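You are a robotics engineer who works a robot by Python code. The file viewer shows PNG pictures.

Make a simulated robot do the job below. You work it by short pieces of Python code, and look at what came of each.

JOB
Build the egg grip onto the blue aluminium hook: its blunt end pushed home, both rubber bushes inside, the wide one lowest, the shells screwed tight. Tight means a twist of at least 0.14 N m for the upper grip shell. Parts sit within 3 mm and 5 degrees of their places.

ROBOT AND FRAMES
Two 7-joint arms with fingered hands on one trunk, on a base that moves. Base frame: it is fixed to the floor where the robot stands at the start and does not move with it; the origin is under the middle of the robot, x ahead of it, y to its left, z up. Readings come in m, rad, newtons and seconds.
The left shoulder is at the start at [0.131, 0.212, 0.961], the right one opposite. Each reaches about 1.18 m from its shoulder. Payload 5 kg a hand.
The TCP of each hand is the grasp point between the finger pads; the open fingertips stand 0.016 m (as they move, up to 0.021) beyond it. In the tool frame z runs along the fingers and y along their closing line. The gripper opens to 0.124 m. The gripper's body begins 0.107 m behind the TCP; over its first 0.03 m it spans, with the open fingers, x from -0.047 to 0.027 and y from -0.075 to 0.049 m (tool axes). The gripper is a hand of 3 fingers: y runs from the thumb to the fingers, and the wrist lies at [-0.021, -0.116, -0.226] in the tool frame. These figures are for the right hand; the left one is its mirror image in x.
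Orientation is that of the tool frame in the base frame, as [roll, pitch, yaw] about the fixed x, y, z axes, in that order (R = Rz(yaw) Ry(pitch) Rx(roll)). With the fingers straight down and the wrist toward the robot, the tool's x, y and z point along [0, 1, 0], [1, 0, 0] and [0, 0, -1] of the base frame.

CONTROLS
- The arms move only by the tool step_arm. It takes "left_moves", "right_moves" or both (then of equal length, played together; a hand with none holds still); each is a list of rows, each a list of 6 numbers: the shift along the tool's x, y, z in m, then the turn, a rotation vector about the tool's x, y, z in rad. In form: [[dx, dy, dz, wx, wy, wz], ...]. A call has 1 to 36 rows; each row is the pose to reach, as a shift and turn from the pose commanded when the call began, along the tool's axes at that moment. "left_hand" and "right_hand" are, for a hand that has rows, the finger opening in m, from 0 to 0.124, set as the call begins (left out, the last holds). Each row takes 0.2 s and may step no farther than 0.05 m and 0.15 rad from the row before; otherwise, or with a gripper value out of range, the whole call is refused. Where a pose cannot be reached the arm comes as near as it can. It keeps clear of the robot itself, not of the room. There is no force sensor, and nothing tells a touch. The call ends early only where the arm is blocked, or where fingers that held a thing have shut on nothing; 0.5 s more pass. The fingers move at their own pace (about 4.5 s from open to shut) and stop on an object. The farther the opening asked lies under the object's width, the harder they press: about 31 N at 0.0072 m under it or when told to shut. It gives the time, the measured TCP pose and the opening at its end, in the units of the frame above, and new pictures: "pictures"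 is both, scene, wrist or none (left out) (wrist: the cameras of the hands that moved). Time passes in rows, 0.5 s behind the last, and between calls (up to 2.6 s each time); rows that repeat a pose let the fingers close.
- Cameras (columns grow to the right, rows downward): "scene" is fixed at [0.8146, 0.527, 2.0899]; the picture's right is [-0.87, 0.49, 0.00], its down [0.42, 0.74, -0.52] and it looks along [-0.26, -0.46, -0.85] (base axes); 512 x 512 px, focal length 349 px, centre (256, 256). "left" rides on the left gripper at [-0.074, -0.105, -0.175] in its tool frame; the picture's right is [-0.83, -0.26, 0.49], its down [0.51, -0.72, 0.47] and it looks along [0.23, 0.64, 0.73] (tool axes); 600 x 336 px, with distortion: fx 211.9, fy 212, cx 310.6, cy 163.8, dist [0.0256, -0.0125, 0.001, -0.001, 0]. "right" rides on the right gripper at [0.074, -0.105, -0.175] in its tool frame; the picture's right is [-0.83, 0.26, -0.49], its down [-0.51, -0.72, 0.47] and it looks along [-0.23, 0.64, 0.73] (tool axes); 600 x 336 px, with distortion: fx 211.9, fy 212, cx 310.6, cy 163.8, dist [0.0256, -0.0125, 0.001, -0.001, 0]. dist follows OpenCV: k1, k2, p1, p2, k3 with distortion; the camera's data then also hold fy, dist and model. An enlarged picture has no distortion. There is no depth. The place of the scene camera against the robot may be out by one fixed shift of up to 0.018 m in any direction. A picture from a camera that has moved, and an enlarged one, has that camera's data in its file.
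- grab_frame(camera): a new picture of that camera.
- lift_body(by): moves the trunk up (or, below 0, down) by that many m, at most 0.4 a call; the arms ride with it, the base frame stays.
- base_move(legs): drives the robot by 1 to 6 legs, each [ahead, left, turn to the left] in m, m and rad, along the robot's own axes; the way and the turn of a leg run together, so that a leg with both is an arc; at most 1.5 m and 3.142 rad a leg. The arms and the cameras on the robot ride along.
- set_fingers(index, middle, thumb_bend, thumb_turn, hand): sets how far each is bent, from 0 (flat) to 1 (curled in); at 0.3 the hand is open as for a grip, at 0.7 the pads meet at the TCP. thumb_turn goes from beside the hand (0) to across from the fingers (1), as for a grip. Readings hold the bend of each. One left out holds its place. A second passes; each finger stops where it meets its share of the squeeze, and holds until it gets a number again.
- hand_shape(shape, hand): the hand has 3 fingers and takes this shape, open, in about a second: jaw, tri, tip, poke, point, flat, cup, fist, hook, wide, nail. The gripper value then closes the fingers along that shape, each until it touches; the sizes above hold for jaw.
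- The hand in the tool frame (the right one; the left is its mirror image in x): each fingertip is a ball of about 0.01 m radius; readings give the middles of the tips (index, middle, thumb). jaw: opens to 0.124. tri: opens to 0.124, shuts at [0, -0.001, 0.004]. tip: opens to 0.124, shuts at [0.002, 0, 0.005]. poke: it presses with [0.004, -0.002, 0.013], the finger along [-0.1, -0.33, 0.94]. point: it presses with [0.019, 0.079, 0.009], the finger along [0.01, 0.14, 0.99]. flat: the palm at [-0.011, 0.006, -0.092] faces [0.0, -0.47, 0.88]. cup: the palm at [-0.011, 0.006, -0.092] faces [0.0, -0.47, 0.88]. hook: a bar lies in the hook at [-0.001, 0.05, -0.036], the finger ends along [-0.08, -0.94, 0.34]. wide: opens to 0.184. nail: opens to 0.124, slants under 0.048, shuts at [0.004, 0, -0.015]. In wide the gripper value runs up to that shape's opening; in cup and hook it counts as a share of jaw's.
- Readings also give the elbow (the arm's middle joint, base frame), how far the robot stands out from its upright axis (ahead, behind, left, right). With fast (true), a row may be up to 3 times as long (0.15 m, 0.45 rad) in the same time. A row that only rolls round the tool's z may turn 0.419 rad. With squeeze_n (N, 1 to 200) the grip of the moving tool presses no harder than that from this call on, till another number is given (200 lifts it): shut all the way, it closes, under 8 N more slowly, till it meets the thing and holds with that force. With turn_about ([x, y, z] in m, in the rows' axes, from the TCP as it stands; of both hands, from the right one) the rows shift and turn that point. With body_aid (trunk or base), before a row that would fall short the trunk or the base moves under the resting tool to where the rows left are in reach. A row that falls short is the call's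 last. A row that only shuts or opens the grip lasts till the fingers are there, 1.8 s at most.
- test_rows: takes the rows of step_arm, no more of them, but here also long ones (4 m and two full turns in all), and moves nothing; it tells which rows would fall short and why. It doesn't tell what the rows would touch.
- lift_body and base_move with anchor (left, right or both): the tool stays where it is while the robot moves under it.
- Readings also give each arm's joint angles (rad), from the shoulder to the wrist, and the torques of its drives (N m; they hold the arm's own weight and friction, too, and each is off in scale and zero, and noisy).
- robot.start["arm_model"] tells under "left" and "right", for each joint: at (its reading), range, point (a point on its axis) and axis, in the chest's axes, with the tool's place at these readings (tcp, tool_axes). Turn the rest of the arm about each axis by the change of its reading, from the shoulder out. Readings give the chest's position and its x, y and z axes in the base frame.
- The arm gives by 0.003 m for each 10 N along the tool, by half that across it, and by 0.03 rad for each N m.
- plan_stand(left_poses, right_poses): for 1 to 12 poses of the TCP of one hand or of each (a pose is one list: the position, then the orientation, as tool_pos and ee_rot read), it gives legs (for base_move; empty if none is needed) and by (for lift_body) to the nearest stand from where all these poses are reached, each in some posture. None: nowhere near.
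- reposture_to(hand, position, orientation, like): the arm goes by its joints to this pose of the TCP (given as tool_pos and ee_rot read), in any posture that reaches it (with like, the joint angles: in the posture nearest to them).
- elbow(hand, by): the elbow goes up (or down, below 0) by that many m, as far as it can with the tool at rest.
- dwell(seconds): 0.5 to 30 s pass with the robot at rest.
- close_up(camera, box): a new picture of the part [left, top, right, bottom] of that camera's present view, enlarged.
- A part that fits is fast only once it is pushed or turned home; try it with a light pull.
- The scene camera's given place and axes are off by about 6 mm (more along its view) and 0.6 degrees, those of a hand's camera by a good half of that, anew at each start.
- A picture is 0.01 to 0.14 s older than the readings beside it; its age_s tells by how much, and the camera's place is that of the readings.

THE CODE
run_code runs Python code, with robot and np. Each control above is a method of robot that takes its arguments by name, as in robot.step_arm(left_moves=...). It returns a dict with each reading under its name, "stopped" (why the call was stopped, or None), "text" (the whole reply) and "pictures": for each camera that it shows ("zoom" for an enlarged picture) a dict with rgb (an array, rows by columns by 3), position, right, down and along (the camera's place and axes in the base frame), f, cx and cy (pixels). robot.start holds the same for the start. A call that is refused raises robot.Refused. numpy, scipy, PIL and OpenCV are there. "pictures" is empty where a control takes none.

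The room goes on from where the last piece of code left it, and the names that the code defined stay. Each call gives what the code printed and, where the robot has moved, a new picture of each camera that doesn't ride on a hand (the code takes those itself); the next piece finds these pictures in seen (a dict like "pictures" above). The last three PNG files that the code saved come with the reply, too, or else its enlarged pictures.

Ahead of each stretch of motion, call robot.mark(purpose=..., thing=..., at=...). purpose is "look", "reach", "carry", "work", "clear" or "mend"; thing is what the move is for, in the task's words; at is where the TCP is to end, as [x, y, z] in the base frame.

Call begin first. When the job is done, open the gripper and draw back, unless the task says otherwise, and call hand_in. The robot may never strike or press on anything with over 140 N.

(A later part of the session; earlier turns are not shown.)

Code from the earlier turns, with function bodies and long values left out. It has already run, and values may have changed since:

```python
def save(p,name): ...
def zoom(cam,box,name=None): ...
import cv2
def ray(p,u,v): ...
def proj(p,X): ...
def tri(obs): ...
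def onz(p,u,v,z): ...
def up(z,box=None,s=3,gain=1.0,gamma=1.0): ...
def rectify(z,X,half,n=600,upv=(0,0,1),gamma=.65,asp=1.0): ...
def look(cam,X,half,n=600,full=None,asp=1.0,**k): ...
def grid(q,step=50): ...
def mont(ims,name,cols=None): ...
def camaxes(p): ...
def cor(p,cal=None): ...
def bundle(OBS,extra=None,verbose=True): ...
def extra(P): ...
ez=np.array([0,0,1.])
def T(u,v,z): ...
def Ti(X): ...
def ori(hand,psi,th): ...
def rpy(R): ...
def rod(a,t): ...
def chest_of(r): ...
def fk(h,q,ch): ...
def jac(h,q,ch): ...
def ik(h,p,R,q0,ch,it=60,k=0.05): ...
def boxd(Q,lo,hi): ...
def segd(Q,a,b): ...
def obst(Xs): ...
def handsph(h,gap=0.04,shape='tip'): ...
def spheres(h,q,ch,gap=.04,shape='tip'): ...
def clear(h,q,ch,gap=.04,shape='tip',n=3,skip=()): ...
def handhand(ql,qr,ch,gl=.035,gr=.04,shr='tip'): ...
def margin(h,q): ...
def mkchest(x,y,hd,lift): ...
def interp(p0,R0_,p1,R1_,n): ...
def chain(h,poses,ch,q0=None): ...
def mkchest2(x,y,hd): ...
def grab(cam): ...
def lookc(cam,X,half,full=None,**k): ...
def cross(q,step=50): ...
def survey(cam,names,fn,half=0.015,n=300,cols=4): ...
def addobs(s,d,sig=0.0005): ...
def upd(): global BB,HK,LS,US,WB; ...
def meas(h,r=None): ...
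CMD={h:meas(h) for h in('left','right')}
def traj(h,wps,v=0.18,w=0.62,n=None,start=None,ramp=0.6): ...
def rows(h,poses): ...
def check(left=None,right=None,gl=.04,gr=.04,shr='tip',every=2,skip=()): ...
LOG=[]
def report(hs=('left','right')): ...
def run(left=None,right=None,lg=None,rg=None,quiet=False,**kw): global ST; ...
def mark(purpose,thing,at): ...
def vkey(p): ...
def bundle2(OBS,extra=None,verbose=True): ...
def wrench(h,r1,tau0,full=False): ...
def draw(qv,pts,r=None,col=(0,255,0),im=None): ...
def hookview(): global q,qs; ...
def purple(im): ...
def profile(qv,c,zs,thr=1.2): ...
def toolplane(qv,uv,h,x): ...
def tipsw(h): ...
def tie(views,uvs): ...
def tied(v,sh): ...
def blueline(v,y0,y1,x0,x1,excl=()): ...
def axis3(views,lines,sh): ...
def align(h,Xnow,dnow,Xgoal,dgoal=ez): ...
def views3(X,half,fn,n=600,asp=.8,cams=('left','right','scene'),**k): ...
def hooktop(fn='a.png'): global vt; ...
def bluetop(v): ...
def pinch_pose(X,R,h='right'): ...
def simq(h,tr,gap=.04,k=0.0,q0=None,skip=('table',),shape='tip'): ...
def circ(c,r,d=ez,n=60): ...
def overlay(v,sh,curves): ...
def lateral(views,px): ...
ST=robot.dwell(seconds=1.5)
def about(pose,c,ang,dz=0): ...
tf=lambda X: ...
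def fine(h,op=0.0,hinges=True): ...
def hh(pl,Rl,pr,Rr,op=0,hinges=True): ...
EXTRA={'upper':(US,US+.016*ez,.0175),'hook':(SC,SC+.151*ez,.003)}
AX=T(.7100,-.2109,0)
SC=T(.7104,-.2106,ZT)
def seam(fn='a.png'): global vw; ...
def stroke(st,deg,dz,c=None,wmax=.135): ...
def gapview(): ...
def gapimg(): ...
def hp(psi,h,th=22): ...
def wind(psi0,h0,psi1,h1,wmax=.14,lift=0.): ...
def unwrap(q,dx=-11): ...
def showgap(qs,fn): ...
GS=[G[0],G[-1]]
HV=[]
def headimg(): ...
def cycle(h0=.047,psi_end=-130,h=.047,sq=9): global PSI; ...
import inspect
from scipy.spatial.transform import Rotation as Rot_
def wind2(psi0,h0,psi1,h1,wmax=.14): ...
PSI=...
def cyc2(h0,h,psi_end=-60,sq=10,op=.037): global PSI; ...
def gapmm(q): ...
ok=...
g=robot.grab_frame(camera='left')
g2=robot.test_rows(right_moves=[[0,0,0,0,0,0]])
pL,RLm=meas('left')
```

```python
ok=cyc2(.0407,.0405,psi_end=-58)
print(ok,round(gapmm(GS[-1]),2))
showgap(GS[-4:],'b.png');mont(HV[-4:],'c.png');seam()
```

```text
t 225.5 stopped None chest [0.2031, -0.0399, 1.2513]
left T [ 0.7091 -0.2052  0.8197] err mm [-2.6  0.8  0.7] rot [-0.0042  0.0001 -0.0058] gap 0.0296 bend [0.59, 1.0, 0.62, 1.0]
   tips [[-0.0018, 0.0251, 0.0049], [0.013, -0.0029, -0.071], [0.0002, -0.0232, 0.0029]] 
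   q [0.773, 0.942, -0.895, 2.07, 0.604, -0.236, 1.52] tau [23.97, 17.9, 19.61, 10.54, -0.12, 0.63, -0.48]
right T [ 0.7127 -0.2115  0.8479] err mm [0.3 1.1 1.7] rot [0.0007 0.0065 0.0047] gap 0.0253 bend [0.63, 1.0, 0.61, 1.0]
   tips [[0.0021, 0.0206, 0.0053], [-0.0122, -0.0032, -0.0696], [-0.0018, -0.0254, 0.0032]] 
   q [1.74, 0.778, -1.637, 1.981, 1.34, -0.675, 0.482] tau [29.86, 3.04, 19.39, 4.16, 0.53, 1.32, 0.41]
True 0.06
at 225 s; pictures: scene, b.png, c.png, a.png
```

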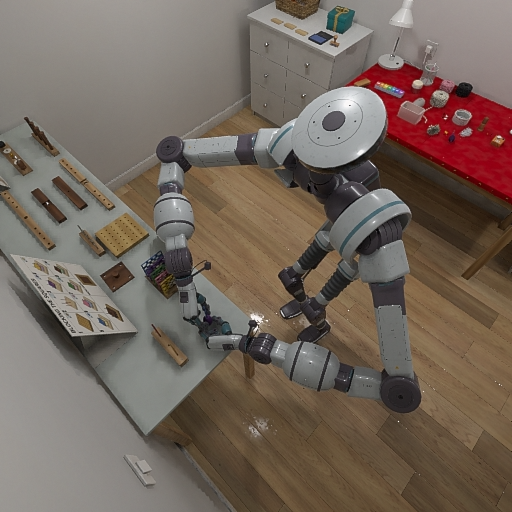

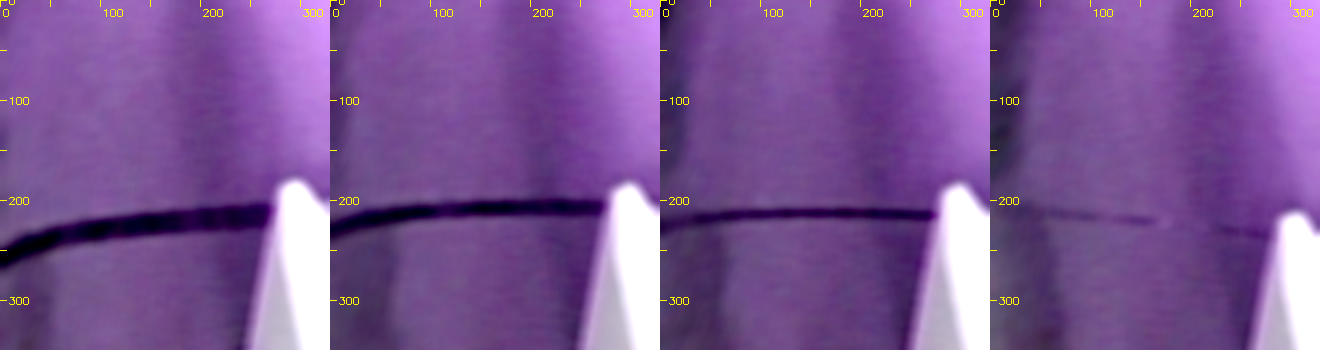

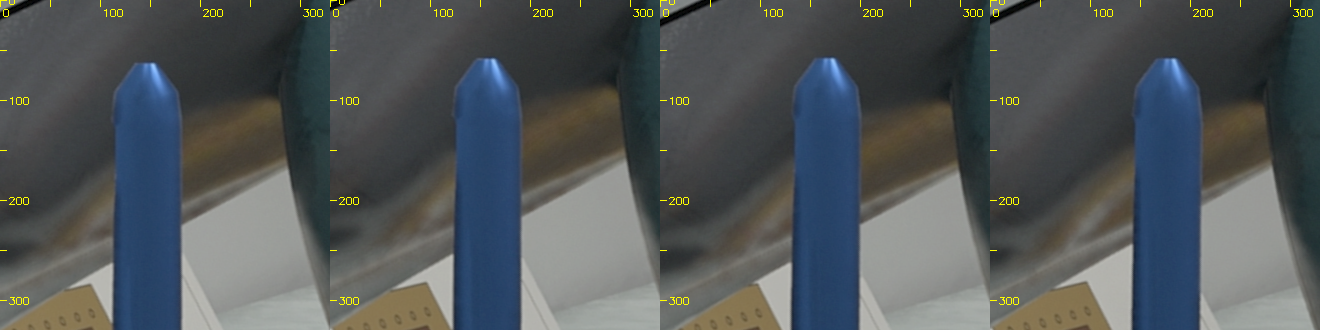

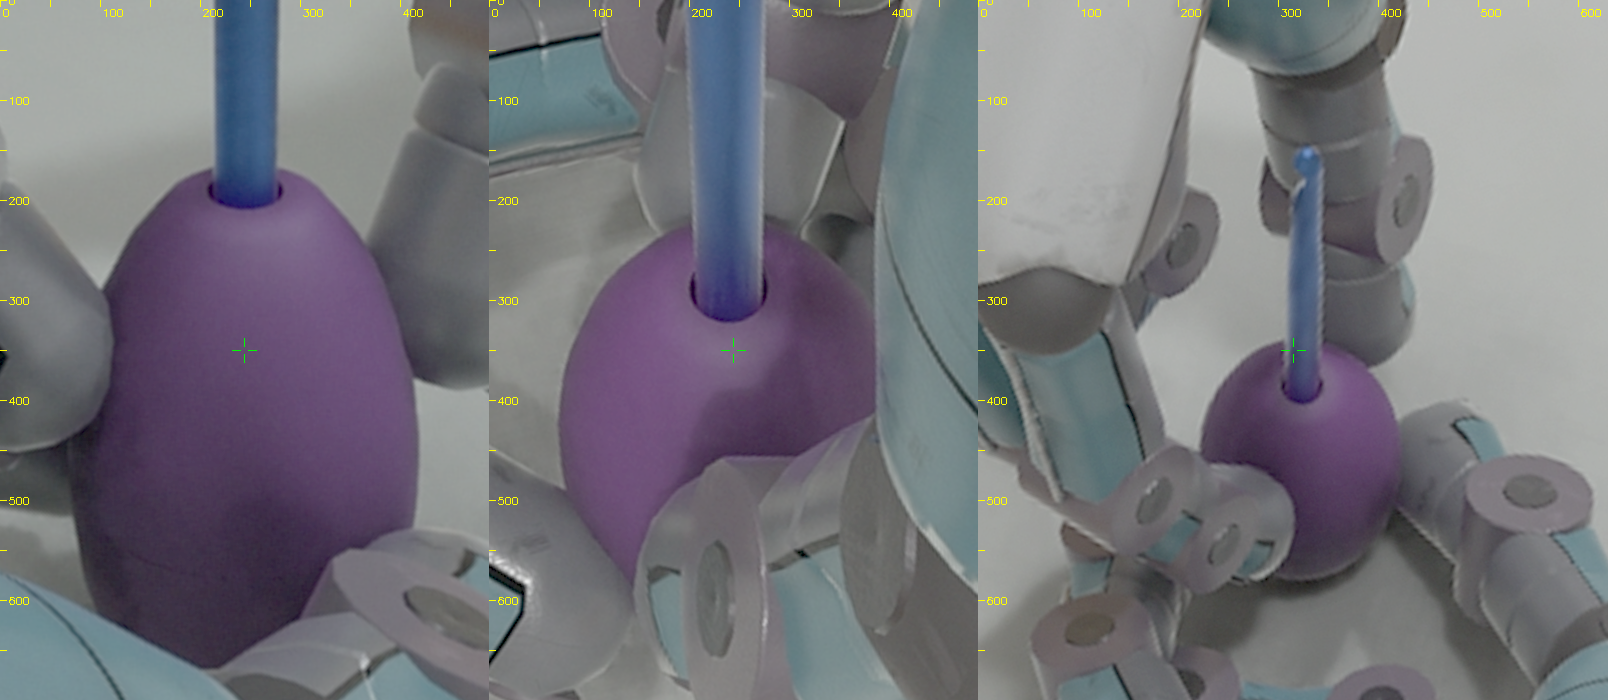

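```python
pL,RLm=meas('left')
def wind3(psi0,h0,psi1,h1,wmax=.14):
    a=abs(np.radians(psi1-psi0));n=max(2,int(np.ceil(a/wmax))+1)
    v_=np.ones(n);v_[0]=v_[-1]=.5;ss=np.cumsum(v_)/v_.sum();out=[]
    for s in ss:
        ps=psi0+(psi1-psi0)*s
        out.append(hp(ps,np.interp(ps,[psi0,-35,psi1],[h0,h0,h1])))
    return out
W=wind3(PSI,.043,12,.035)
print([round(1000*hh(pL,RLm,*w,op=.005)[0],1) for w in W])
mark('work','upper grip shell',hp(-36,.035)[0])
run(right=[CMD['right']]+W,rg=.041);PSI=12
TAU_free=(ST['left_joint torques'],ST['right_joint torques'])
seam()
```

```text
[np.float64(1.0), np.float64(1.7), np.float64(2.3), np.float64(6.9), np.float64(9.9), np.float64(8.1), np.float64(6.8), np.float64(7.1), np.float64(6.2), np.float64(4.1)]
t 229.2 stopped None chest [0.2037, -0.0387, 1.2505]
left T [ 0.71   -0.2054  0.8194] err mm [-1.8  0.5  0.4] rot [-0.0033 -0.0002 -0.0018] gap 0.0298 bend [0.59, 1.0, 0.62, 1.0]
   tips [[-0.0018, 0.0251, 0.0049], [0.013, -0.0029, -0.071], [-0.001, -0.0244, 0.0035]] 
   q [0.766, 0.939, -0.885, 2.072, 0.597, -0.243, 1.522] tau [24.16, 17.65, 19.61, 11.47, 0.08, 1.05, -0.4]
right T [ 0.7123 -0.2091  0.8411] err mm [-0.1  0.1  0.1] rot [-0.0015 -0.0003 -0.0024] gap 0.0421 bend [0.56, 0.93, 0.56, 1.0]
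   tips [[0.0008, 0.0305, 0.0049], [-0.0131, -0.0043, -0.0571], [0.0005, -0.0323, 0.0028]] 
   q [1.745, 0.443, -1.559, 1.499, 2.053, -1.391, -0.977] tau [37.54, 1.4, 20.77, 3.43, 1.46, -0.11, 0.31]
at 229 s; pictures: scene, a.png
```

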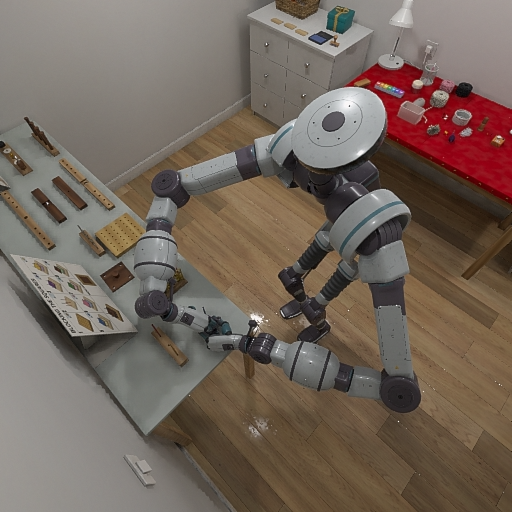

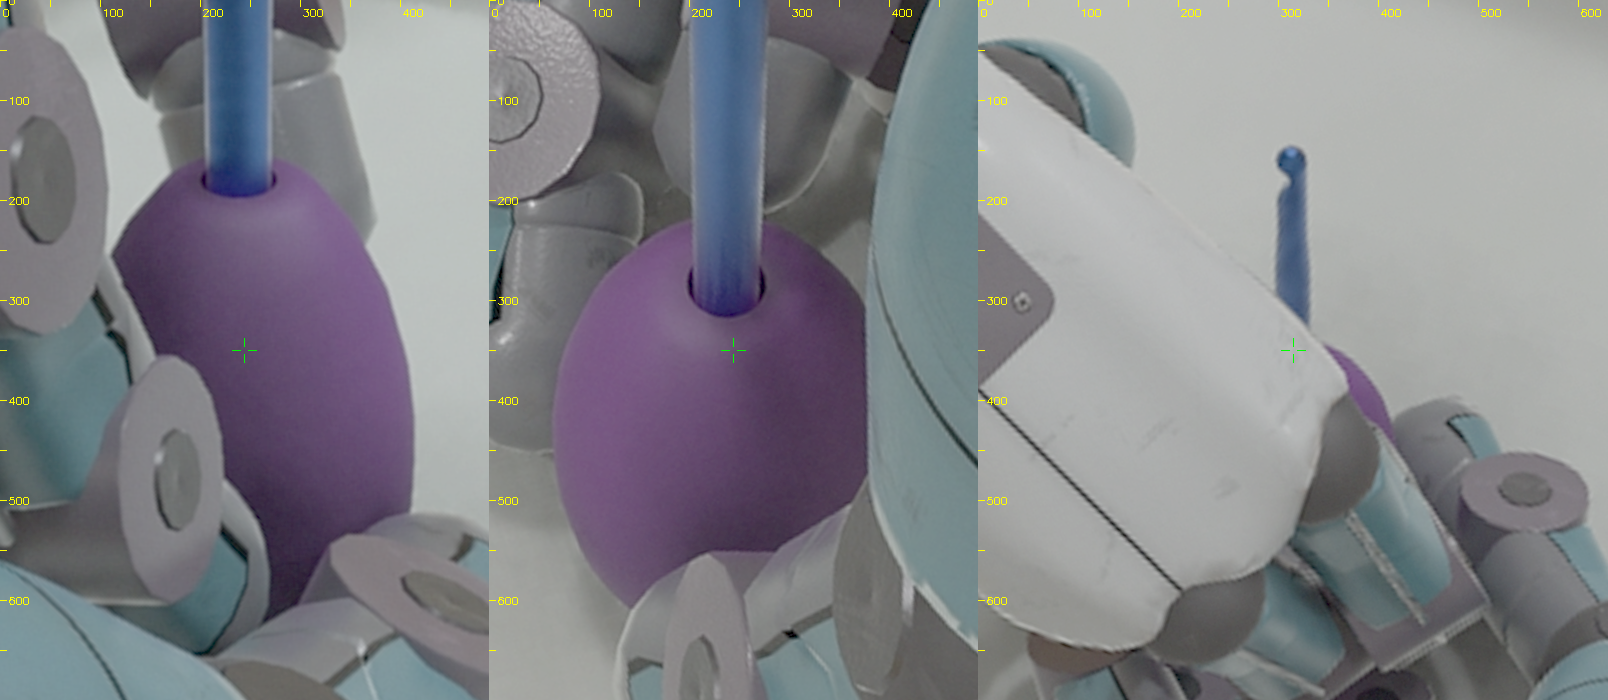

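```python
def avgview(cam,X,half,n=600,k=8,gamma=.7):
    p=grab(cam);qs=[lookc(cam,X,half,full=p,n=n,gamma=gamma) for _ in range(k)]
    q=dict(qs[0]);q['f32']=np.mean([a['rgb'].astype(np.float32) for a in qs],0);q['rgb']=q['f32'].astype(np.uint8);return q
def hipass(q,s=12,g=14):
    G=q['f32'].mean(2);D=cv2.GaussianBlur(G,(0,0),2)-cv2.GaussianBlur(G,(0,0),s)
    return {'rgb':np.repeat(np.clip(128+g*D,0,255).astype(np.uint8)[...,None],3,2)}
a1=avgview('right',SC+.06*ez,.008);a2=avgview('right',SC+.045*ez,.022);a3=avgview('left',SC+.06*ez,.008)
mont([a1,a2,a3,hipass(a1),hipass(a2,g=40),hipass(a3)],'a.png',3)
```

```text
at 229 s; pictures: a.png
```

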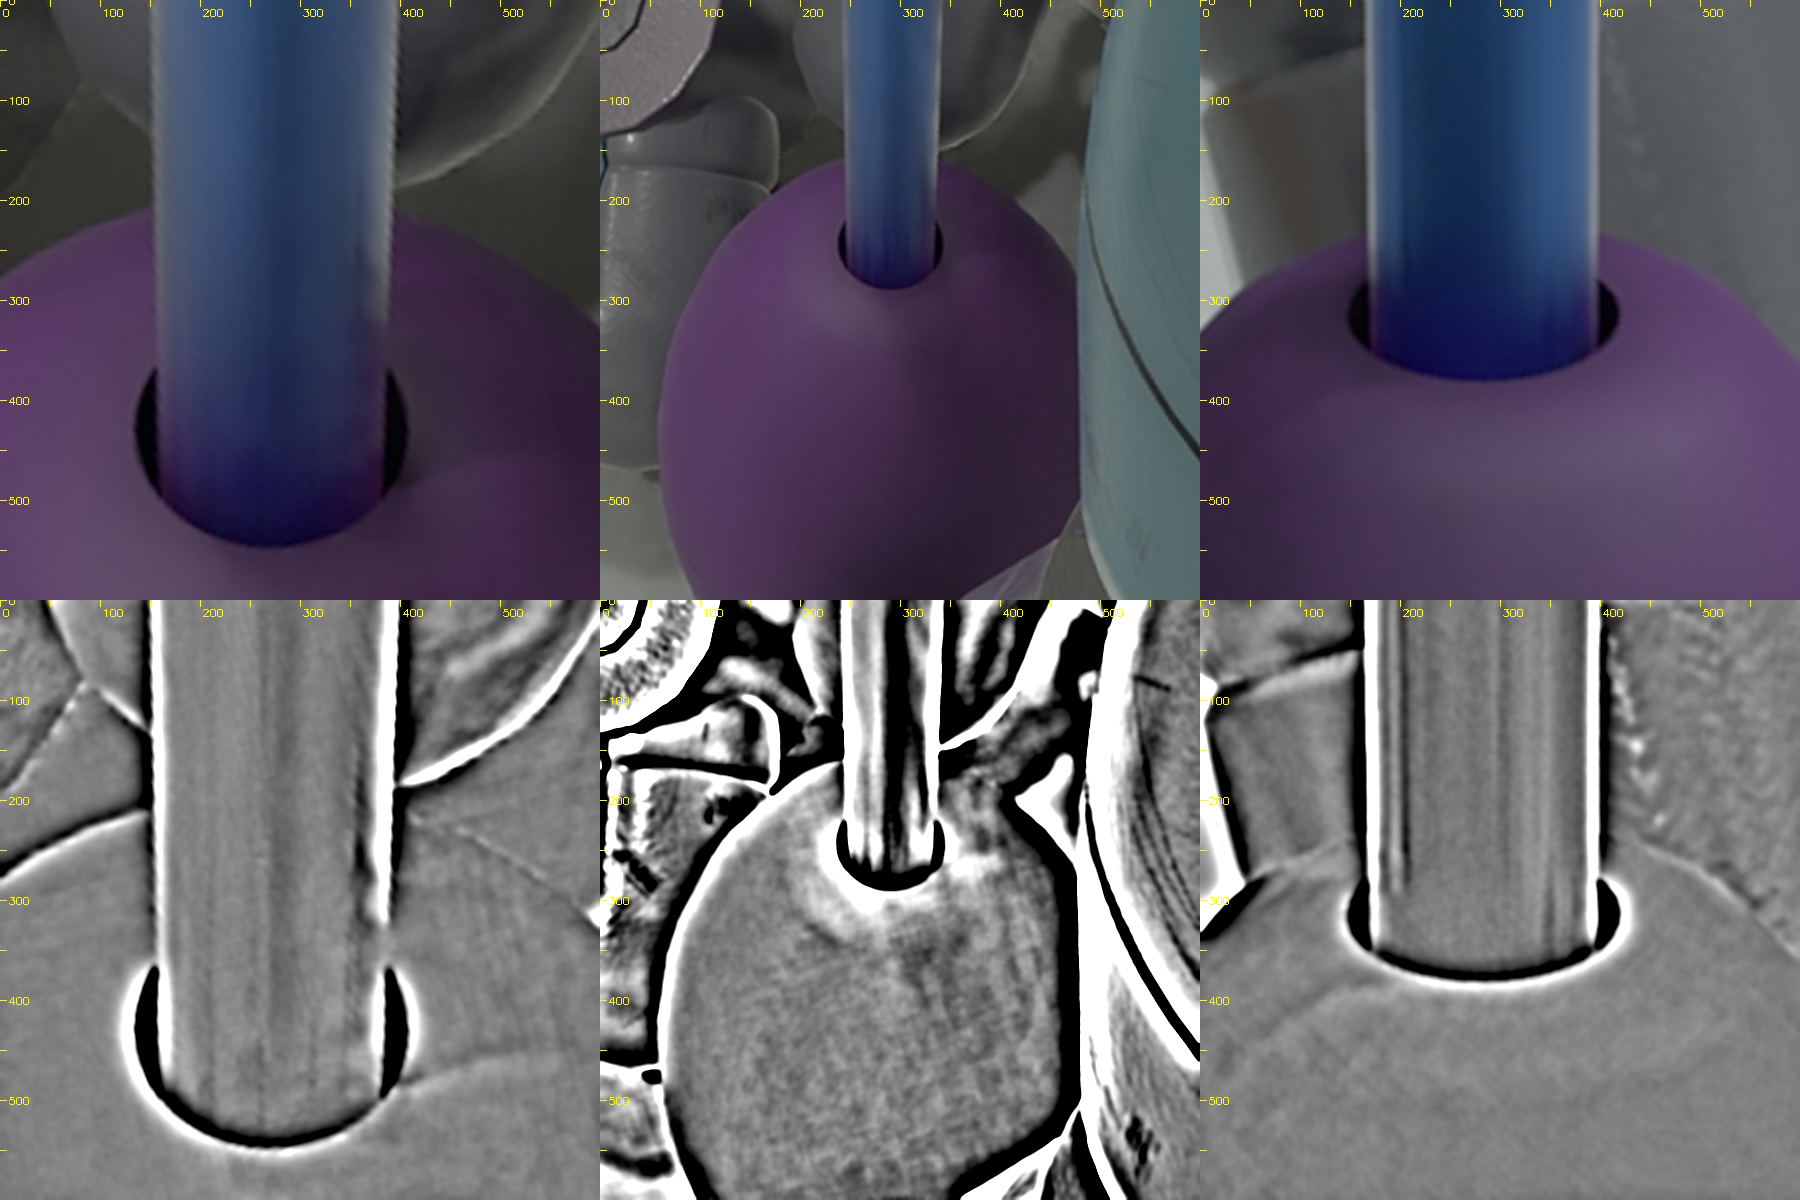

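```python
def tipsT(s=None):
    s=s or ST
    for h in('left','right'):
        p=np.array(s[h+'_tool_pos']);R=Rot_.from_euler('xyz',s[h+'_ee_rot']).as_matrix();t=np.array(s[h+'_fingertips'])
        a,b=Ti(p+R@t[0]),Ti(p+R@t[2]);print(h,'idx',np.round(a,4),'th',np.round(b,4),'mid',np.round((a+b)/2,4),'d %.4f ang %.1f'%(np.linalg.norm(a-b),np.degrees(np.arctan2(*(a-b)[1::-1]))))
run(left=[CMD['left']]*3,right=[CMD['right']]*3,lg=0.0,rg=0.0,squeeze_n=30)
tipsT();seam()
```

```text
t 231.1 stopped None chest [0.2037, -0.0388, 1.2505]
left T [ 0.7097 -0.2059  0.8205] err mm [-2.  -0.   1.5] rot [-0.0018  0.0012 -0.0016] gap 0.0268 bend [0.61, 1.0, 0.62, 1.0]
   tips [[-0.0018, 0.0235, 0.005], [0.013, -0.0029, -0.071], [-0.0001, -0.0248, 0.0038]] 
   q [0.766, 0.939, -0.883, 2.073, 0.597, -0.244, 1.524] tau [23.38, 16.75, 18.72, 11.33, 0.07, 0.99, -0.56]
right T [ 0.7144 -0.2094  0.8416] err mm [ 2.  -0.2  0.6] rot [-0.0015 -0.0003 -0.0024] gap 0.0254 bend [0.62, 0.99, 0.6, 1.0]
   tips [[0.002, 0.0213, 0.0054], [-0.0124, -0.0036, -0.0685], [-0.0012, -0.0249, 0.0034]] 
   q [1.745, 0.442, -1.559, 1.497, 2.053, -1.391, -0.977] tau [36.42, 0.73, 19.38, 3.35, 1.59, -0.11, 0.24]
left idx [ 0.731  -0.2172  0.8201] th [ 0.6849 -0.2029  0.8191] mid [ 0.7079 -0.21    0.8196] d 0.0483 ang -17.2
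right idx [ 0.7062 -0.1893  0.8373] th [ 0.7193 -0.2338  0.838 ] mid [ 0.7128 -0.2115  0.8377] d 0.0464 ang 106.5
at 231 s; pictures: scene, a.png
```

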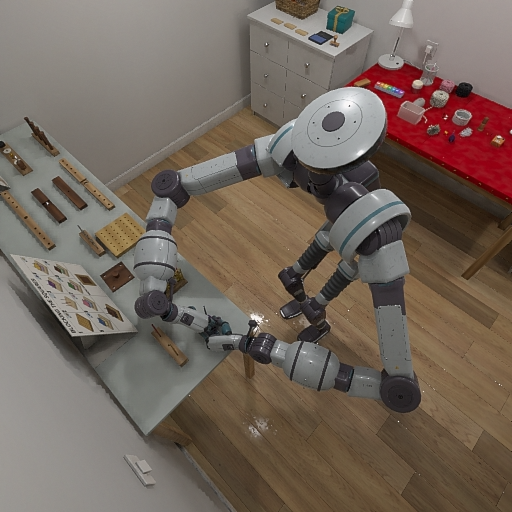

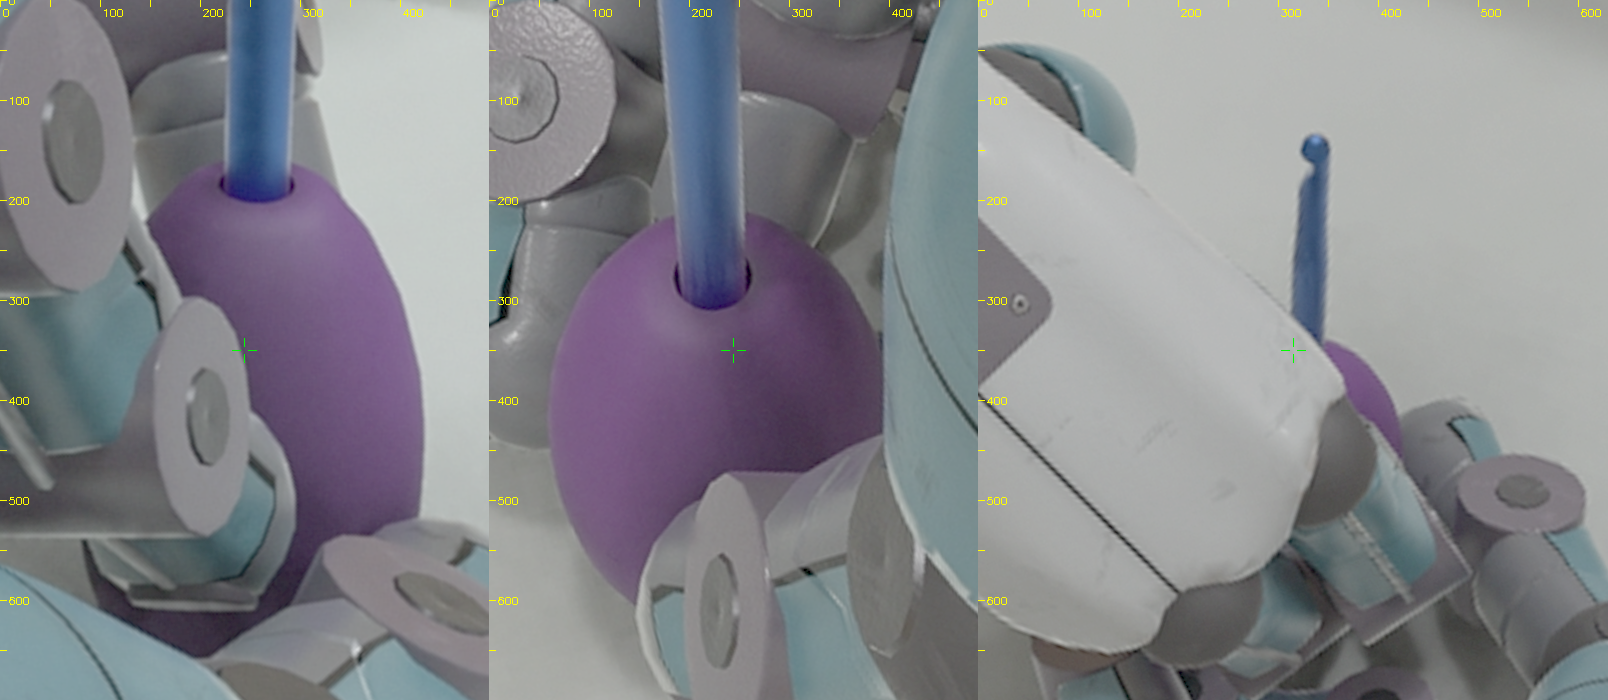

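```python
def snap():
    d=dict(st=ST)
    d['hl']=avgview('left',SC+.143*ez,.014,n=420,k=3);d['hs']=avgview('scene',SC+.14*ez,.018,n=420,k=3,gamma=.8)
    d['er']=avgview('right',SC+.045*ez,.024,k=10);d['el']=avgview('left',SC+.042*ez,.026,k=10)
    d['sl']=avgview('left',SC+.075*ez,.012,n=420,k=5)
    return d
SN=[snap()]
AX0=AX.copy();AX=T(.7096,-.2109,0)
run(right=wind(12,.035,-10,.0347,wmax=.08));PSI=-10
tipsT();SN.append(snap())
mont([s[k] for s in SN for k in('hl','hs','sl')],'b.png',3);seam()
```

```text
t 232.7 stopped None chest [0.2037, -0.0403, 1.2515]
left T [ 0.7099 -0.2047  0.82  ] err mm [-1.9  1.2  1. ] rot [-0.0023  0.0034 -0.0061] gap 0.0267 bend [0.6, 1.0, 0.62, 1.0]
   tips [[-0.0019, 0.0232, 0.0045], [0.013, -0.0029, -0.071], [-0.0002, -0.0226, 0.0035]] 
   q [0.778, 0.944, -0.902, 2.068, 0.609, -0.232, 1.518] tau [24.61, 16.92, 19.12, 10.85, 0.05, 0.83, -0.53]
right T [ 0.7128 -0.21    0.8414] err mm [0.4 0.2 0.7] rot [-0.0017  0.0044  0.006 ] gap 0.0247 bend [0.62, 1.0, 0.6, 1.0]
   tips [[0.0029, 0.0212, 0.0049], [-0.0131, -0.0014, -0.0707], [-0.0037, -0.0242, 0.0029]] 
   q [1.719, 0.562, -1.545, 1.625, 1.995, -1.145, -0.675] tau [34.25, 1.31, 18.64, 3.89, 1.52, 0.75, 0.48]
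left idx [ 0.7309 -0.2156  0.8199] th [ 0.6872 -0.2019  0.8188] mid [ 0.7091 -0.2088  0.8193] d 0.0458 ang -17.4
right idx [ 0.7119 -0.1883  0.8379] th [ 0.7111 -0.2342  0.8374] mid [ 0.7115 -0.2113  0.8376] d 0.0459 ang 88.9
at 233 s; pictures: scene, b.png, a.png
```

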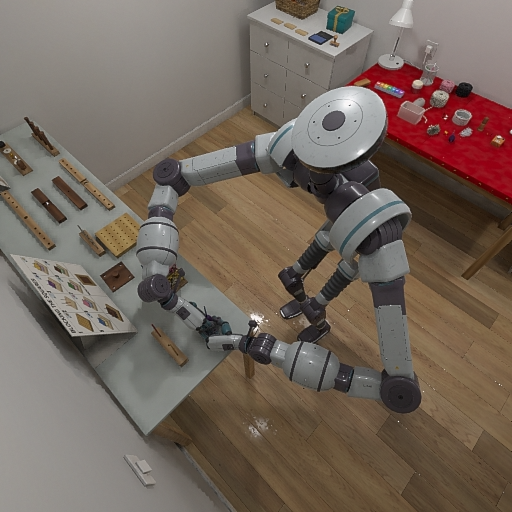

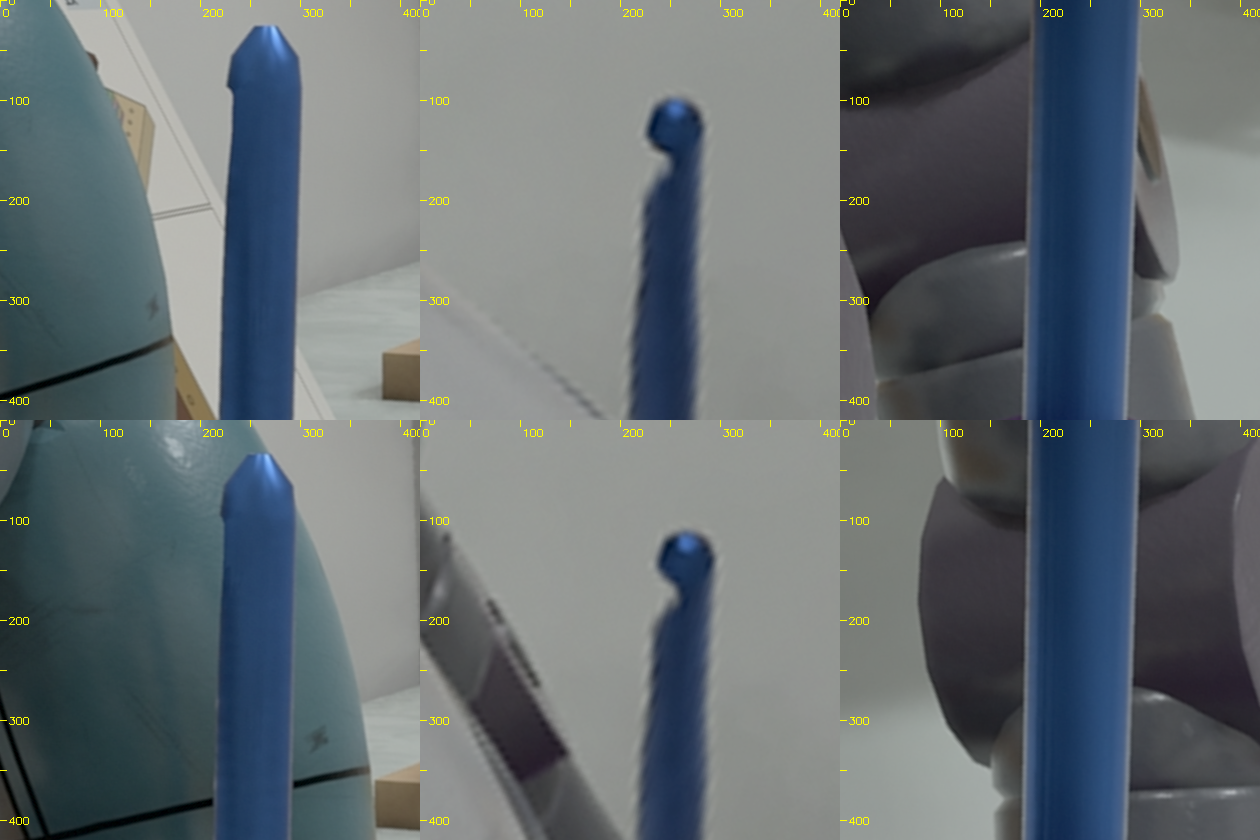

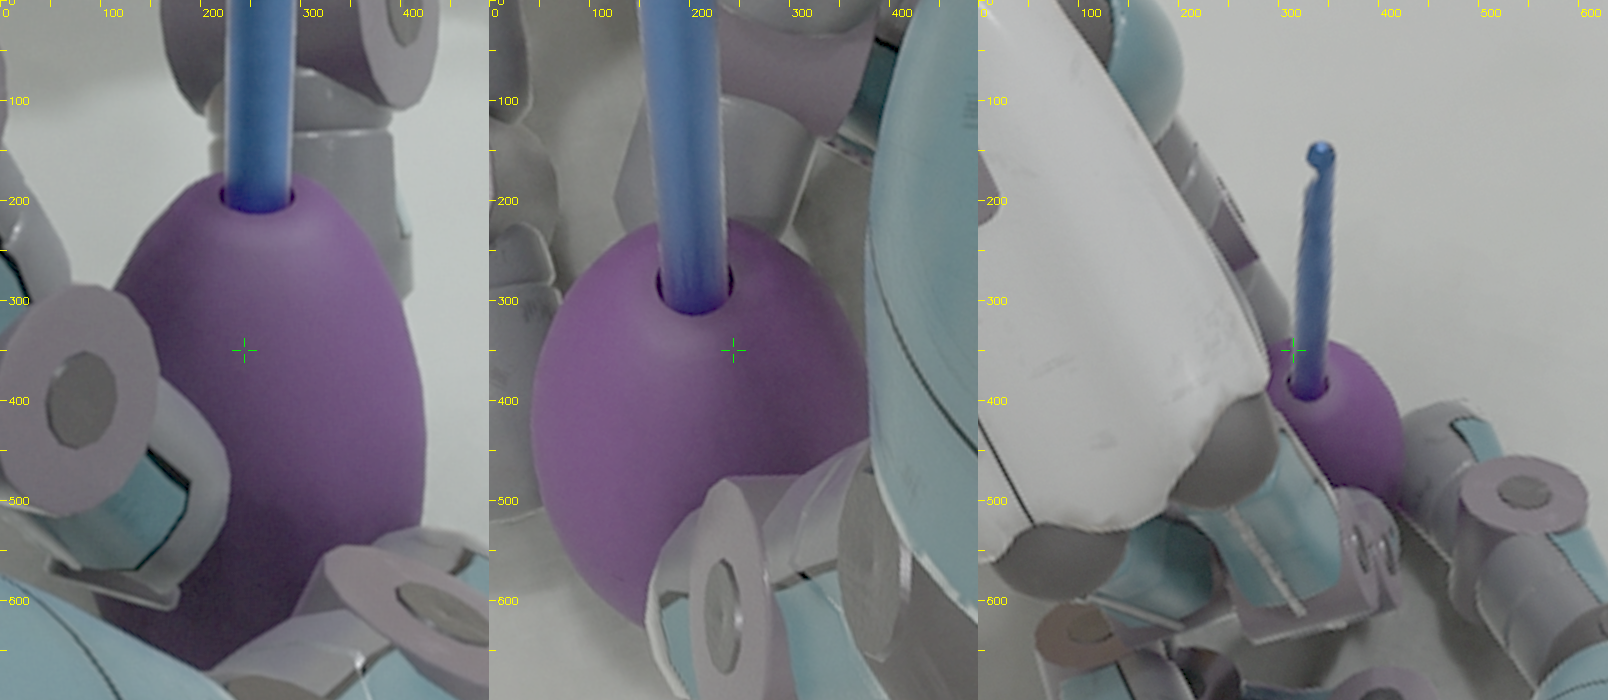

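```python
AX=T(.7092,-.2107,0)
run(right=wind(-10,.0347,-22,.0345,wmax=.07));PSI=-22
tipsT();SN.append(snap())
mont([s[k] for s in SN for k in('hl','hs','sl')],'b.png',3);seam()
```

```text
t 233.9 stopped None chest [0.2052, -0.0407, 1.251]
left T [ 0.7089 -0.206   0.8211] err mm [-2.9 -0.1  2.1] rot [-0.0031  0.004  -0.0131] gap 0.0266 bend [0.6, 1.0, 0.62, 1.0]
   tips [[-0.0021, 0.0238, 0.0048], [0.013, -0.0029, -0.071], [0.0006, -0.0226, 0.003]] 
   q [0.787, 0.949, -0.909, 2.07, 0.616, -0.232, 1.517] tau [24.64, 17.49, 21.08, 9.15, 0.08, 0.83, -0.58]
right T [ 0.7131 -0.2113  0.8421] err mm [ 0.9 -0.7  1.6] rot [-0.0014 -0.0026  0.0144] gap 0.0247 bend [0.62, 1.0, 0.6, 1.0]
   tips [[0.0029, 0.0212, 0.0049], [-0.0131, -0.0014, -0.0707], [-0.0033, -0.0239, 0.0031]] 
   q [1.724, 0.63, -1.562, 1.716, 1.927, -0.991, -0.483] tau [32.77, 3.11, 18.63, 4.14, 1.29, 1.02, 0.47]
left idx [ 0.7304 -0.2175  0.821 ] th [ 0.6864 -0.2023  0.8194] mid [ 0.7084 -0.2099  0.8202] d 0.0465 ang -19.1
right idx [ 0.7165 -0.1899  0.8386] th [ 0.7062 -0.2343  0.838 ] mid [ 0.7114 -0.2121  0.8383] d 0.0456 ang 76.9
at 234 s; pictures: scene, b.png, a.png
```

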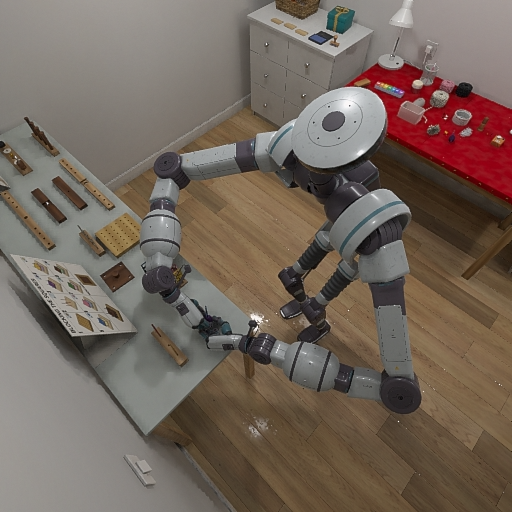

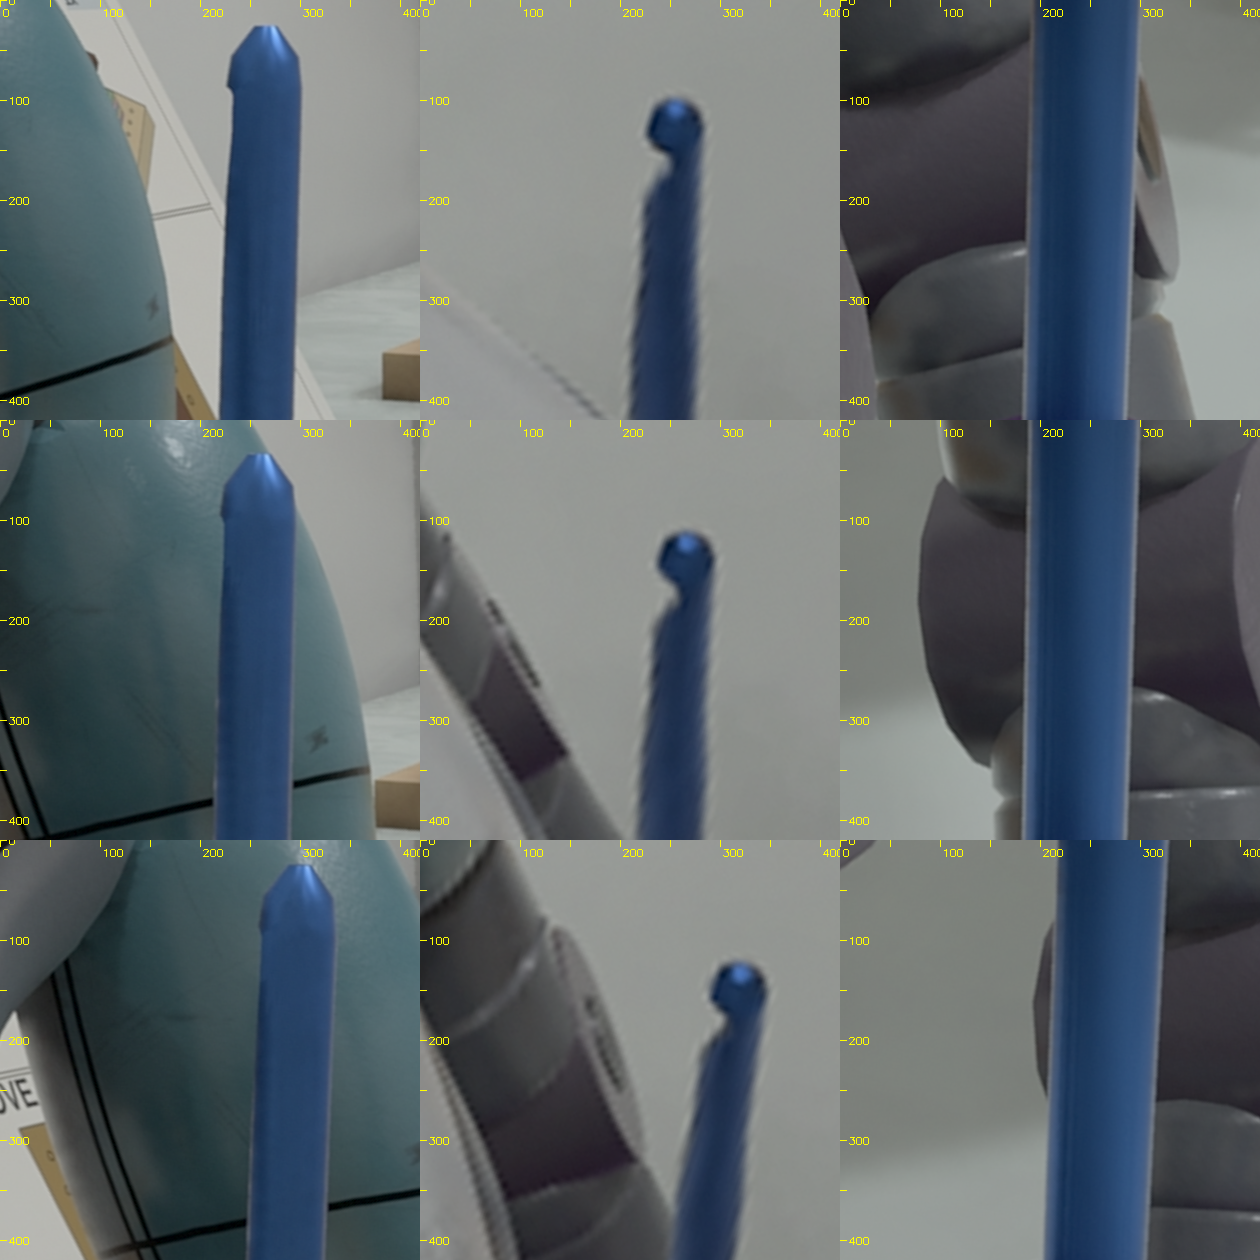

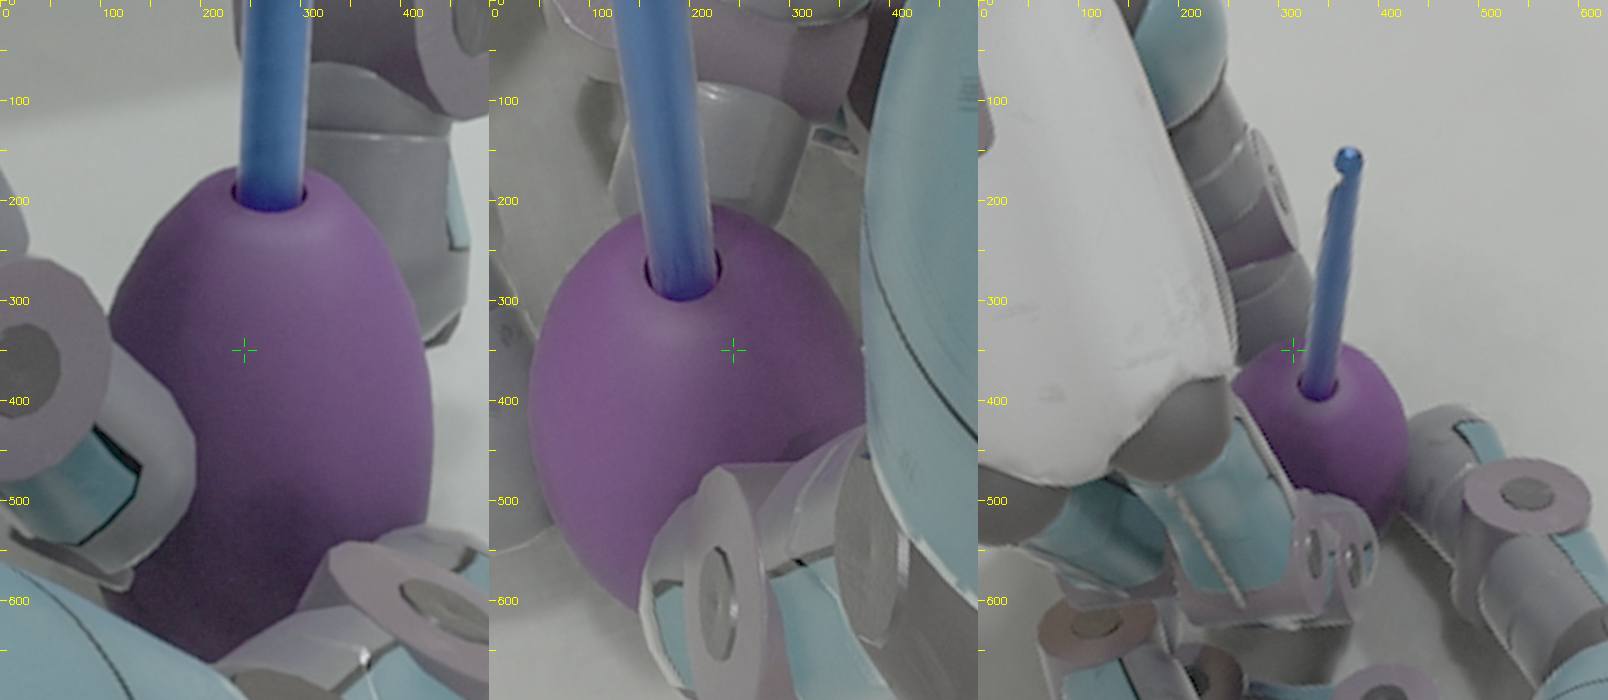

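```python
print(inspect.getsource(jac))
def fk2(h,s):
    m=robot.start['arm_model'][h];q=np.array(s[h+'_joint angles']);Rm=np.eye(3);t=np.zeros(3)
    for j,qi in zip(m['joints'],q):
        Rj=Rot_.from_rotvec(np.array(j['axis'])/np.linalg.norm(j['axis'])*(qi-j['at'])).as_matrix();pt=np.array(j['point'])
        t=t+Rm@(pt-Rj@pt);Rm=Rm@Rj
    C=np.array(s['chest axes']).T
    return np.array(s['chest position'])+C@(Rm@np.array(m['tcp'])+t),C@Rm@np.array(m['tool_axes']).T
for c,s in LOG[-14:]:
    o=[]
    for h in('left','right'):
        p,R=fk2(h,s);o+=[np.round(Ti(p-c[h][0])*1000,1),np.round(Rot_.from_matrix(R@c[h][1].T).as_rotvec()*1000,1)]
    print(s['clock'],*o)
```

```text
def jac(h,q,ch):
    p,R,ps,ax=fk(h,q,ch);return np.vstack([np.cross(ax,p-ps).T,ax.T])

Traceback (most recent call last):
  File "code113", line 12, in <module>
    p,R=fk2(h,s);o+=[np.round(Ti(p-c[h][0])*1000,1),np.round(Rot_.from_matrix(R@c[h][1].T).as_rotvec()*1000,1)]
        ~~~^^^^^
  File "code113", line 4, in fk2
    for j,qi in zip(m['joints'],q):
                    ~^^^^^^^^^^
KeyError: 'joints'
at 234 s; pictures: none, as the robot has not moved
```

```python
for c,s in LOG[-14:]:
    o=[]
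    for h in('left','right'):
        p,R,_,_=fk(h,np.array(s[h+'_joint angles']),chest_of(s));o+=[np.round(Ti(p-c[h][0])*1000,1),np.round(Rot_.from_matrix(R@c[h][1].T).as_rotvec()*1000,1)]
    print(s['clock'],*o)
print(EXTRA.keys())
```

```text
191.4 [-2.1 -0.2  0.8] [-1.3 -1.2 -1.3] [ 0.2 -0.   1.4] [-2.2  1.7  1.5]
195.0 [-1.5  0.4  0.6] [-1.2  0.4 -0.1] [-0.5 -0.8  2. ] [-5.4  0.9 -2.8]
198.7 [-1.3 -0.3  1.1] [-4.5  0.  -0.1] [ 1.4  0.6 -0.2] [ 1.  -0.7  4.9]
202.7 [-2.3  0.9  0.4] [-2.4  0.3 -1.3] [ 0.2 -0.7  0.6] [-4.1 -0.3 -0.8]
206.4 [-2.7 -0.   0.8] [-2.7 -1.4 -1.7] [-0.   0.9  0.2] [-5.   0.9  3.2]
210.4 [-1.6  0.6  0.5] [-1.9 -0.5 -1.4] [ 0.9 -0.4  2.5] [-1.2  4.8  1.7]
214.0 [-2.  -0.1  1. ] [-2.9 -1.5 -1.7] [ 0.3 -0.7 -0.1] [-2.1  5.2  2.5]
217.9 [-2.2  0.   1.6] [-3.4 -2.4 -1.8] [0.  0.1 0.4] [-2.2 -1.5  2.5]
221.6 [-1.8 -0.   0.4] [-3.   0.3 -0.1] [0.8 0.5 0.3] [0.6 3.3 3.6]
225.5 [-2.9 -0.6  1.4] [-4.1 -0.9 -4.8] [-1.  -0.3  0.9] [-1.2  5.9  4.2]
229.2 [-1.6  0.8  0.2] [-1.5 -1.  -0.2] [0.4 0.5 0.6] [-2.8 -0.6 -2.4]
231.1 [-1.   0.7  1.4] [-2.8 -1.   1.2] [1.  0.6 0.4] [-3.  -0.6 -3.2]
232.7 [-2.5 -1.1  1.1] [-4.7  0.1 -7.6] [ 0.7 -0.9  1.2] [-4.7  5.   5.9]
233.9 [-1.8 -1.4  1.5] [ -3.4   2.6 -11. ] [ 1.3 -1.4  2.7] [ 0.  -1.7 13.2]
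dict_keys(['hook'])
at 234 s; pictures: none, as the robot has not moved
```

```python
mark('clear','upper grip shell',CMD['right'][0])
run(left=[CMD['left']]*2,right=[CMD['right']]*2,lg=0.0,rg=.040,squeeze_n=8)
tipsT();seam()
v2=views3(SC+.075*ez,.095,'b.png',n=800,asp=.6,gamma=.6)
```

```text
t 235.5 stopped None chest [0.2049, -0.0402, 1.2507]
left T [ 0.7101 -0.2077  0.8197] err mm [-1.6 -1.8  0.7] rot [-0.0024 -0.0009 -0.0018] gap 0.0283 bend [0.6, 1.0, 0.62, 1.0]
   tips [[-0.0014, 0.0249, 0.005], [0.013, -0.0029, -0.071], [-0.0023, -0.0256, 0.0042]] 
   q [0.766, 0.939, -0.887, 2.072, 0.597, -0.243, 1.522] tau [22.95, 16.62, 21.0, 12.87, 0.06, 1.11, -0.5]
right T [ 0.7136 -0.2109  0.8418] err mm [ 1.5 -0.3  1.3] rot [ 0.0011 -0.0037  0.0033] gap 0.04 bend [0.56, 0.93, 0.57, 1.0]
   tips [[0.0011, 0.0297, 0.0047], [-0.0131, -0.0052, -0.0573], [-0.0003, -0.0309, 0.004]] 
   q [1.723, 0.634, -1.562, 1.719, 1.922, -0.983, -0.475] tau [35.27, 3.03, 20.5, 4.07, 1.17, 0.8, 0.24]
left idx [ 0.7328 -0.2192  0.819 ] th [ 0.6842 -0.2057  0.8201] mid [ 0.7085 -0.2124  0.8195] d 0.0505 ang -15.5
right idx [ 0.7221 -0.1823  0.8379] th [ 0.701  -0.2391  0.8379] mid [ 0.7115 -0.2107  0.8379] d 0.0606 ang 69.7
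at 236 s; pictures: scene, a.png, b.png
```

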